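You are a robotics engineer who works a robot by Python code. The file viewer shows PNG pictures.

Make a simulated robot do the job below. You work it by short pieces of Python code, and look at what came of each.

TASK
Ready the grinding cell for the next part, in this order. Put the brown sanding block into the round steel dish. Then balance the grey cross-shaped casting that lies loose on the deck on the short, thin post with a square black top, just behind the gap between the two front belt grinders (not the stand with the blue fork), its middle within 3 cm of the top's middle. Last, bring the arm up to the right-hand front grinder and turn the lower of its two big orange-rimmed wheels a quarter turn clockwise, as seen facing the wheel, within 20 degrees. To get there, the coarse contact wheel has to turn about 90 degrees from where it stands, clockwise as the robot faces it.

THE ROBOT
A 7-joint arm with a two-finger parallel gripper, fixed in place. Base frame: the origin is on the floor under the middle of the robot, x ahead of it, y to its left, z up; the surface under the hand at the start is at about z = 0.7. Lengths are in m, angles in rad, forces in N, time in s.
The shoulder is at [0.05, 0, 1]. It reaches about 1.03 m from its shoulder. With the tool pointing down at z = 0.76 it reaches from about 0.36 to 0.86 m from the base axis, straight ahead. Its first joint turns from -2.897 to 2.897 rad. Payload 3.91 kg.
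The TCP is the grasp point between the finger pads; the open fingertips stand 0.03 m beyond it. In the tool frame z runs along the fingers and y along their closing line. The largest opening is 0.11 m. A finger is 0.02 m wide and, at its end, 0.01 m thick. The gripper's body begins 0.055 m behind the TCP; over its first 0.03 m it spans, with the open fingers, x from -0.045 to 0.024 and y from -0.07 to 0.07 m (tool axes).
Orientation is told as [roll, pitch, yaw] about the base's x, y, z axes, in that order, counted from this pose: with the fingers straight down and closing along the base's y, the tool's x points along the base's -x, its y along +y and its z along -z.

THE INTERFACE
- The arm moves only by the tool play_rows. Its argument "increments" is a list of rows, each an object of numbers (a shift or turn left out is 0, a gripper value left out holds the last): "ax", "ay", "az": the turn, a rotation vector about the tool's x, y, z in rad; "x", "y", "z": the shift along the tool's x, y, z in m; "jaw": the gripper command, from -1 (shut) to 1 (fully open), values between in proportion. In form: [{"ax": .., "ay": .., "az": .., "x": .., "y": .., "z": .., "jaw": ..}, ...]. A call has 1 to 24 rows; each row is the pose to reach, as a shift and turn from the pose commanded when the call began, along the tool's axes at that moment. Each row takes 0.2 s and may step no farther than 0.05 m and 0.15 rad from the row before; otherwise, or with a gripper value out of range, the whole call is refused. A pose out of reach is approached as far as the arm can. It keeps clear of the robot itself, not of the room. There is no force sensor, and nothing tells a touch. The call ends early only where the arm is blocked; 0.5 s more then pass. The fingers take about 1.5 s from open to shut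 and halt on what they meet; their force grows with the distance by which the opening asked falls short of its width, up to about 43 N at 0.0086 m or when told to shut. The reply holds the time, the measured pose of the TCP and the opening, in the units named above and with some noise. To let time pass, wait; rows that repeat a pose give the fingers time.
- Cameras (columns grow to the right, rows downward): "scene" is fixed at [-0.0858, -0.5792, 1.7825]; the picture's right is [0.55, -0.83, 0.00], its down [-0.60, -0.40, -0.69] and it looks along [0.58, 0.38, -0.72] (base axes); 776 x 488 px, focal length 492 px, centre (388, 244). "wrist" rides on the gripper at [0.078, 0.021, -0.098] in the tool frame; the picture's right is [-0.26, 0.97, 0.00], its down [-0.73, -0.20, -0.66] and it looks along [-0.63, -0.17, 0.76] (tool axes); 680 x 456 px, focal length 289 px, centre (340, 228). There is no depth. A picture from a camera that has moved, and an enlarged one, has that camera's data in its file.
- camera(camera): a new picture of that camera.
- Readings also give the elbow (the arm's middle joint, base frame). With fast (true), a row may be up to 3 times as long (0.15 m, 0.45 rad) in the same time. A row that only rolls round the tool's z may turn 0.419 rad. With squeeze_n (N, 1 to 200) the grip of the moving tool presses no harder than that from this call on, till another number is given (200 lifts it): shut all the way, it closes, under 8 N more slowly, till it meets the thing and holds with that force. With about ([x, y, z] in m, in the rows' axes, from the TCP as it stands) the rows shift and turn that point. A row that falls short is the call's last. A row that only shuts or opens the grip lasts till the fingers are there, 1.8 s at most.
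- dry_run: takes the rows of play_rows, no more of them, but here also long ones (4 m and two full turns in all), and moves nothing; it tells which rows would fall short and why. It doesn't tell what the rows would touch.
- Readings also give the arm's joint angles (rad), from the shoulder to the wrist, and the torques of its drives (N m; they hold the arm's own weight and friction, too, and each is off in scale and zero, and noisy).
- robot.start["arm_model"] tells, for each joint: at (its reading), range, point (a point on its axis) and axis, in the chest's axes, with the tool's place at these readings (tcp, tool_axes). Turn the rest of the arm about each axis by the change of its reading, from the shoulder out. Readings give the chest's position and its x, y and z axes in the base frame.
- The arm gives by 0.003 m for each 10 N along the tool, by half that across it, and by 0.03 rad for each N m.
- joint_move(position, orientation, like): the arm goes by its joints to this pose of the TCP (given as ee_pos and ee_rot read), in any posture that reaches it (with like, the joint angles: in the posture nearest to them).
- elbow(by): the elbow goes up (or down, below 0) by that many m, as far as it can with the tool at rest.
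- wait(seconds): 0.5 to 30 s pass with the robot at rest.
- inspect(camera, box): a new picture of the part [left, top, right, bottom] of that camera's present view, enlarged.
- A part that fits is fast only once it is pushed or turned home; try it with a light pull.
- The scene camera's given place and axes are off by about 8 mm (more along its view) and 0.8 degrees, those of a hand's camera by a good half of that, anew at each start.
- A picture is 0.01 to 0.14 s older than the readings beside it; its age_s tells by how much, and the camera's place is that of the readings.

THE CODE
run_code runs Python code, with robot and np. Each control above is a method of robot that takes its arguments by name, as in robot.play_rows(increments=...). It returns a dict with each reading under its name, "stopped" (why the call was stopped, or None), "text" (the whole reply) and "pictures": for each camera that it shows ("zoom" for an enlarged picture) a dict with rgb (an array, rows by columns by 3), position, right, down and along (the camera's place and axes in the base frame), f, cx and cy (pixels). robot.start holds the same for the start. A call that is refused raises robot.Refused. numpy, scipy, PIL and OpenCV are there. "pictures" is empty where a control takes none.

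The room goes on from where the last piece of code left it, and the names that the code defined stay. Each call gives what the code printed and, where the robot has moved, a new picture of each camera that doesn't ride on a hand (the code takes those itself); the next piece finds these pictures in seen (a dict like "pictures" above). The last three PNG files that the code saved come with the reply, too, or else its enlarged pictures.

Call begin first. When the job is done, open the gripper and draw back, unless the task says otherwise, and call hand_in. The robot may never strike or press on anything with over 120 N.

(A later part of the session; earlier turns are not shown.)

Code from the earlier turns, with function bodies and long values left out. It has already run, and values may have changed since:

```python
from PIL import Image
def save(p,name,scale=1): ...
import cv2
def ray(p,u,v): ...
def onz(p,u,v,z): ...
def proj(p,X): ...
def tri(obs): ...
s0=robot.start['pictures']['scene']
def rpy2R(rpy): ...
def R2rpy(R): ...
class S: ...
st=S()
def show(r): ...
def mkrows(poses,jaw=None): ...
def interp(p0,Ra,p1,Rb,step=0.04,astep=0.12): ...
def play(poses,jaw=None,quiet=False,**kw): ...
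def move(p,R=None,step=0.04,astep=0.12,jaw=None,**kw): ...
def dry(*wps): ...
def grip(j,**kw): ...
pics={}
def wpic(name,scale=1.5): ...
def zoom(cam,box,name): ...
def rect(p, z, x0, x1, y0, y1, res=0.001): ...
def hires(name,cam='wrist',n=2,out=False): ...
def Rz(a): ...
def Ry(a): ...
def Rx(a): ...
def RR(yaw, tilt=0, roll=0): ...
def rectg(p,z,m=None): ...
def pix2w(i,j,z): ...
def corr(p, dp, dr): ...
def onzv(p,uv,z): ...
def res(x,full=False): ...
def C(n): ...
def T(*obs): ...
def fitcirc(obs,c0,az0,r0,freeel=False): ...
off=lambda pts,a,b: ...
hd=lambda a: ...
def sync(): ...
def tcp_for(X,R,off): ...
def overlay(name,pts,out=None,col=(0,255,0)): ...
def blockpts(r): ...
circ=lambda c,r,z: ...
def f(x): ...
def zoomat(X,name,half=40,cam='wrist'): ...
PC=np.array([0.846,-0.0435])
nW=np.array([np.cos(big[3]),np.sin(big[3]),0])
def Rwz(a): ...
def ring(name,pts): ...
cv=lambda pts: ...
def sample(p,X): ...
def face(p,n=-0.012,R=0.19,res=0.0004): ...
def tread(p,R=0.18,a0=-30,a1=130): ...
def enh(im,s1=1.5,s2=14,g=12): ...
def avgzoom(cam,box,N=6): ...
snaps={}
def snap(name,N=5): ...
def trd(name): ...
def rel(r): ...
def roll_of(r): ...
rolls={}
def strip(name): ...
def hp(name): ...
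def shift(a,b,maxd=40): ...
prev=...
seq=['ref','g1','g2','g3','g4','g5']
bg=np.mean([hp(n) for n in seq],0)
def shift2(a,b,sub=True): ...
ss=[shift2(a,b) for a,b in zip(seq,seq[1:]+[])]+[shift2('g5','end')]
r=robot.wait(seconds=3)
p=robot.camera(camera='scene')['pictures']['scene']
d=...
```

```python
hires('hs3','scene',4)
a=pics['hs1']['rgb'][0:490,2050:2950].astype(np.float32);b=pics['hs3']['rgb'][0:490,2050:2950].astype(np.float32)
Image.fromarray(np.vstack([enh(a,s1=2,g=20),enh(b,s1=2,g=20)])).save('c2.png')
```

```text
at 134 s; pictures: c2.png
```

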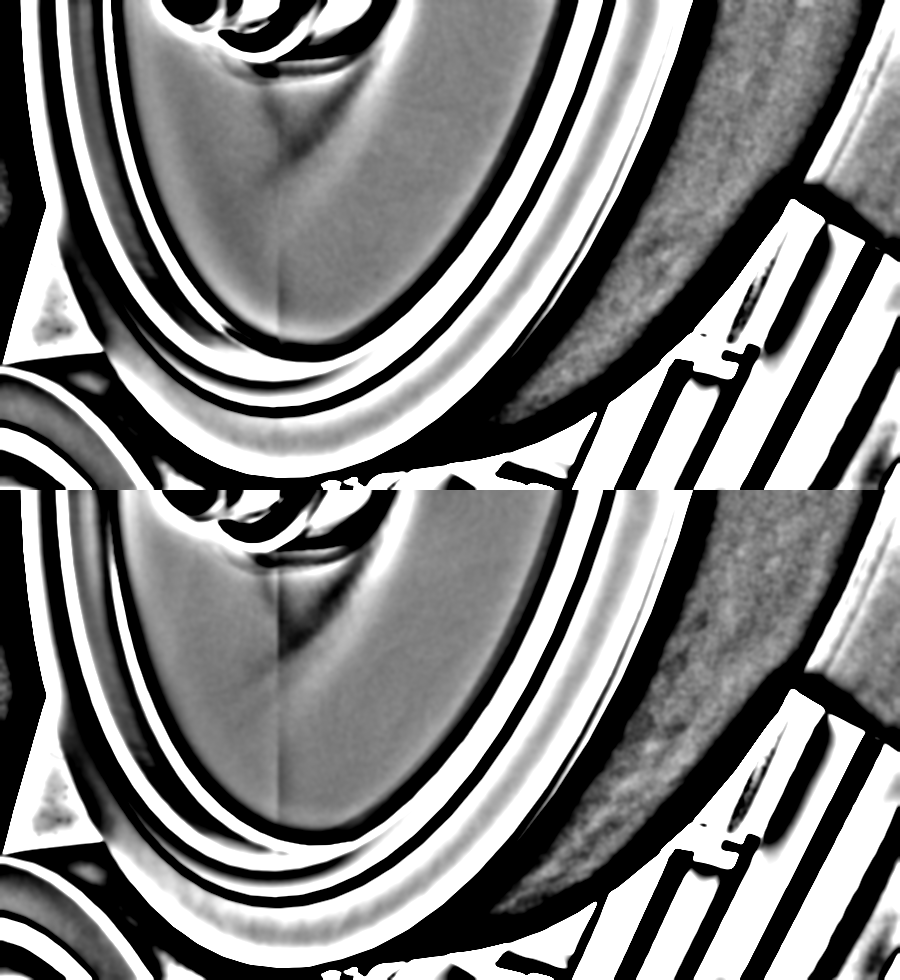

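```python
hires('hs4','scene',4)
def crop(n):
    im=pics[n]['rgb'].astype(np.float32)
    if n=='hs2': im=cv2.resize(im,(3104,1952),interpolation=cv2.INTER_AREA)
    return im[0:470,2500:2950]
ims=[enh(crop(n),s1=3,s2=16,g=25) for n in ['hs0','hs1','hs2','hs3','hs4']]
raw=np.clip(crop('hs3').mean(2)*3,0,255).astype(np.uint8)
Image.fromarray(np.vstack([np.hstack(ims[:3]),np.hstack(ims[3:]+[raw])])).save('c2.png')
m=np.zeros((470,450),np.uint8);cv2.fillPoly(m,[np.array([(290,10),(390,10),(330,150),(220,290),(110,385),(170,270),(250,120)])],1)
for a in range(5): print([round(float(np.corrcoef(ims[a][m>0],ims[b][m>0])[0,1]),2) for b in range(5)])
Image.fromarray(np.vstack([enh(snaps[n][0]['rgb'][0:160,250:776],s1=2,s2=10,g=25) for n in ['ref','g0','g1','g2','g3','g4','g5','end']])).save('c3.png')
```

```text
[1.0, 0.88, 0.84, 0.33, 0.33]
[0.88, 1.0, 0.83, 0.34, 0.34]
[0.84, 0.83, 1.0, 0.38, 0.38]
[0.33, 0.34, 0.38, 1.0, 0.94]
[0.33, 0.34, 0.38, 0.94, 1.0]
at 134 s; pictures: c2.png, c3.png
```

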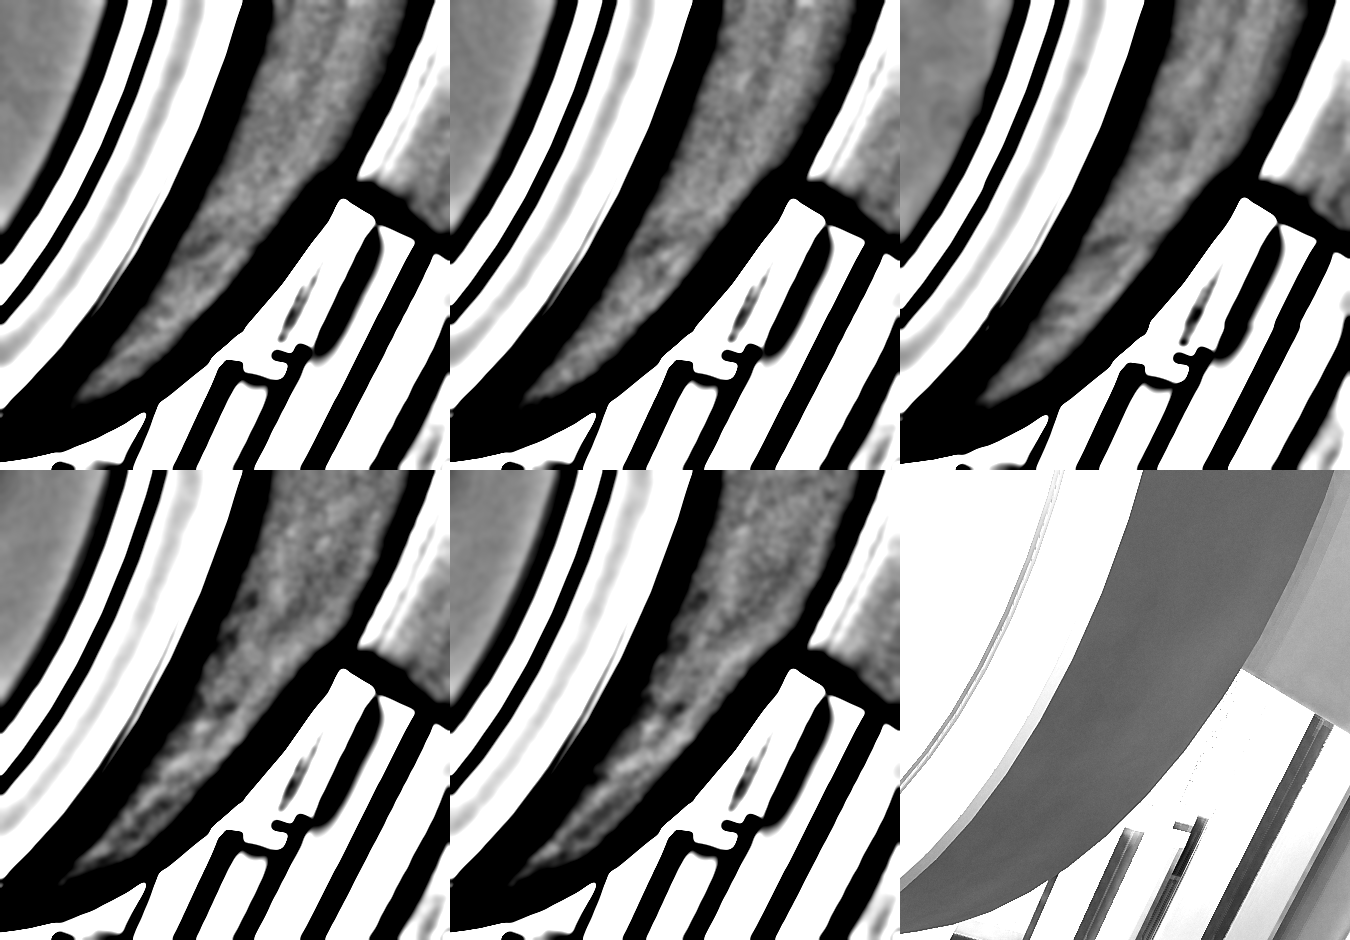

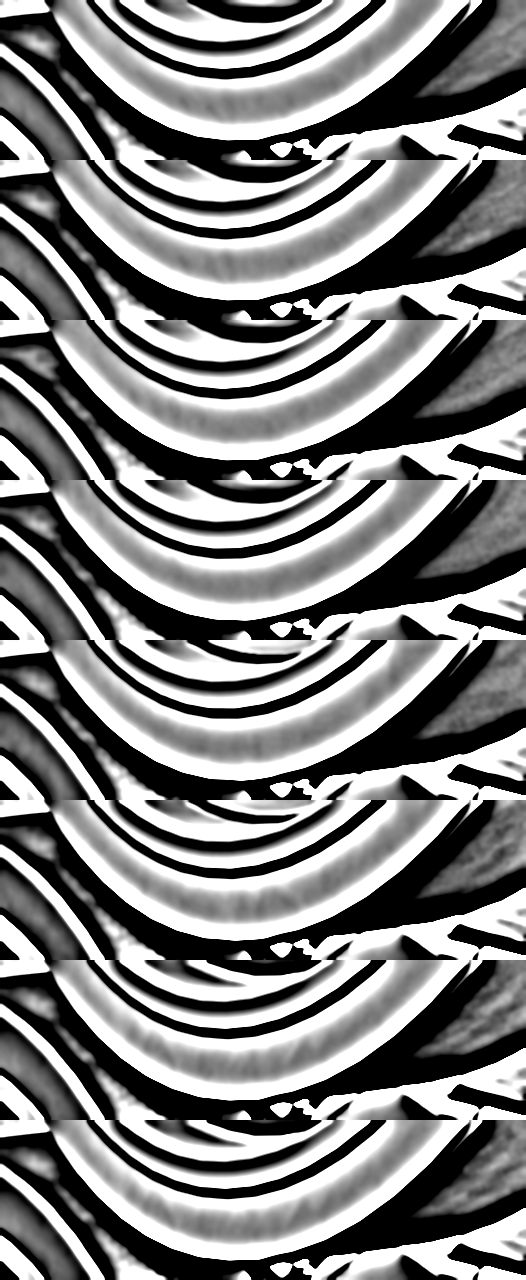

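Request:
hand_in()

```text
Handed in.
```

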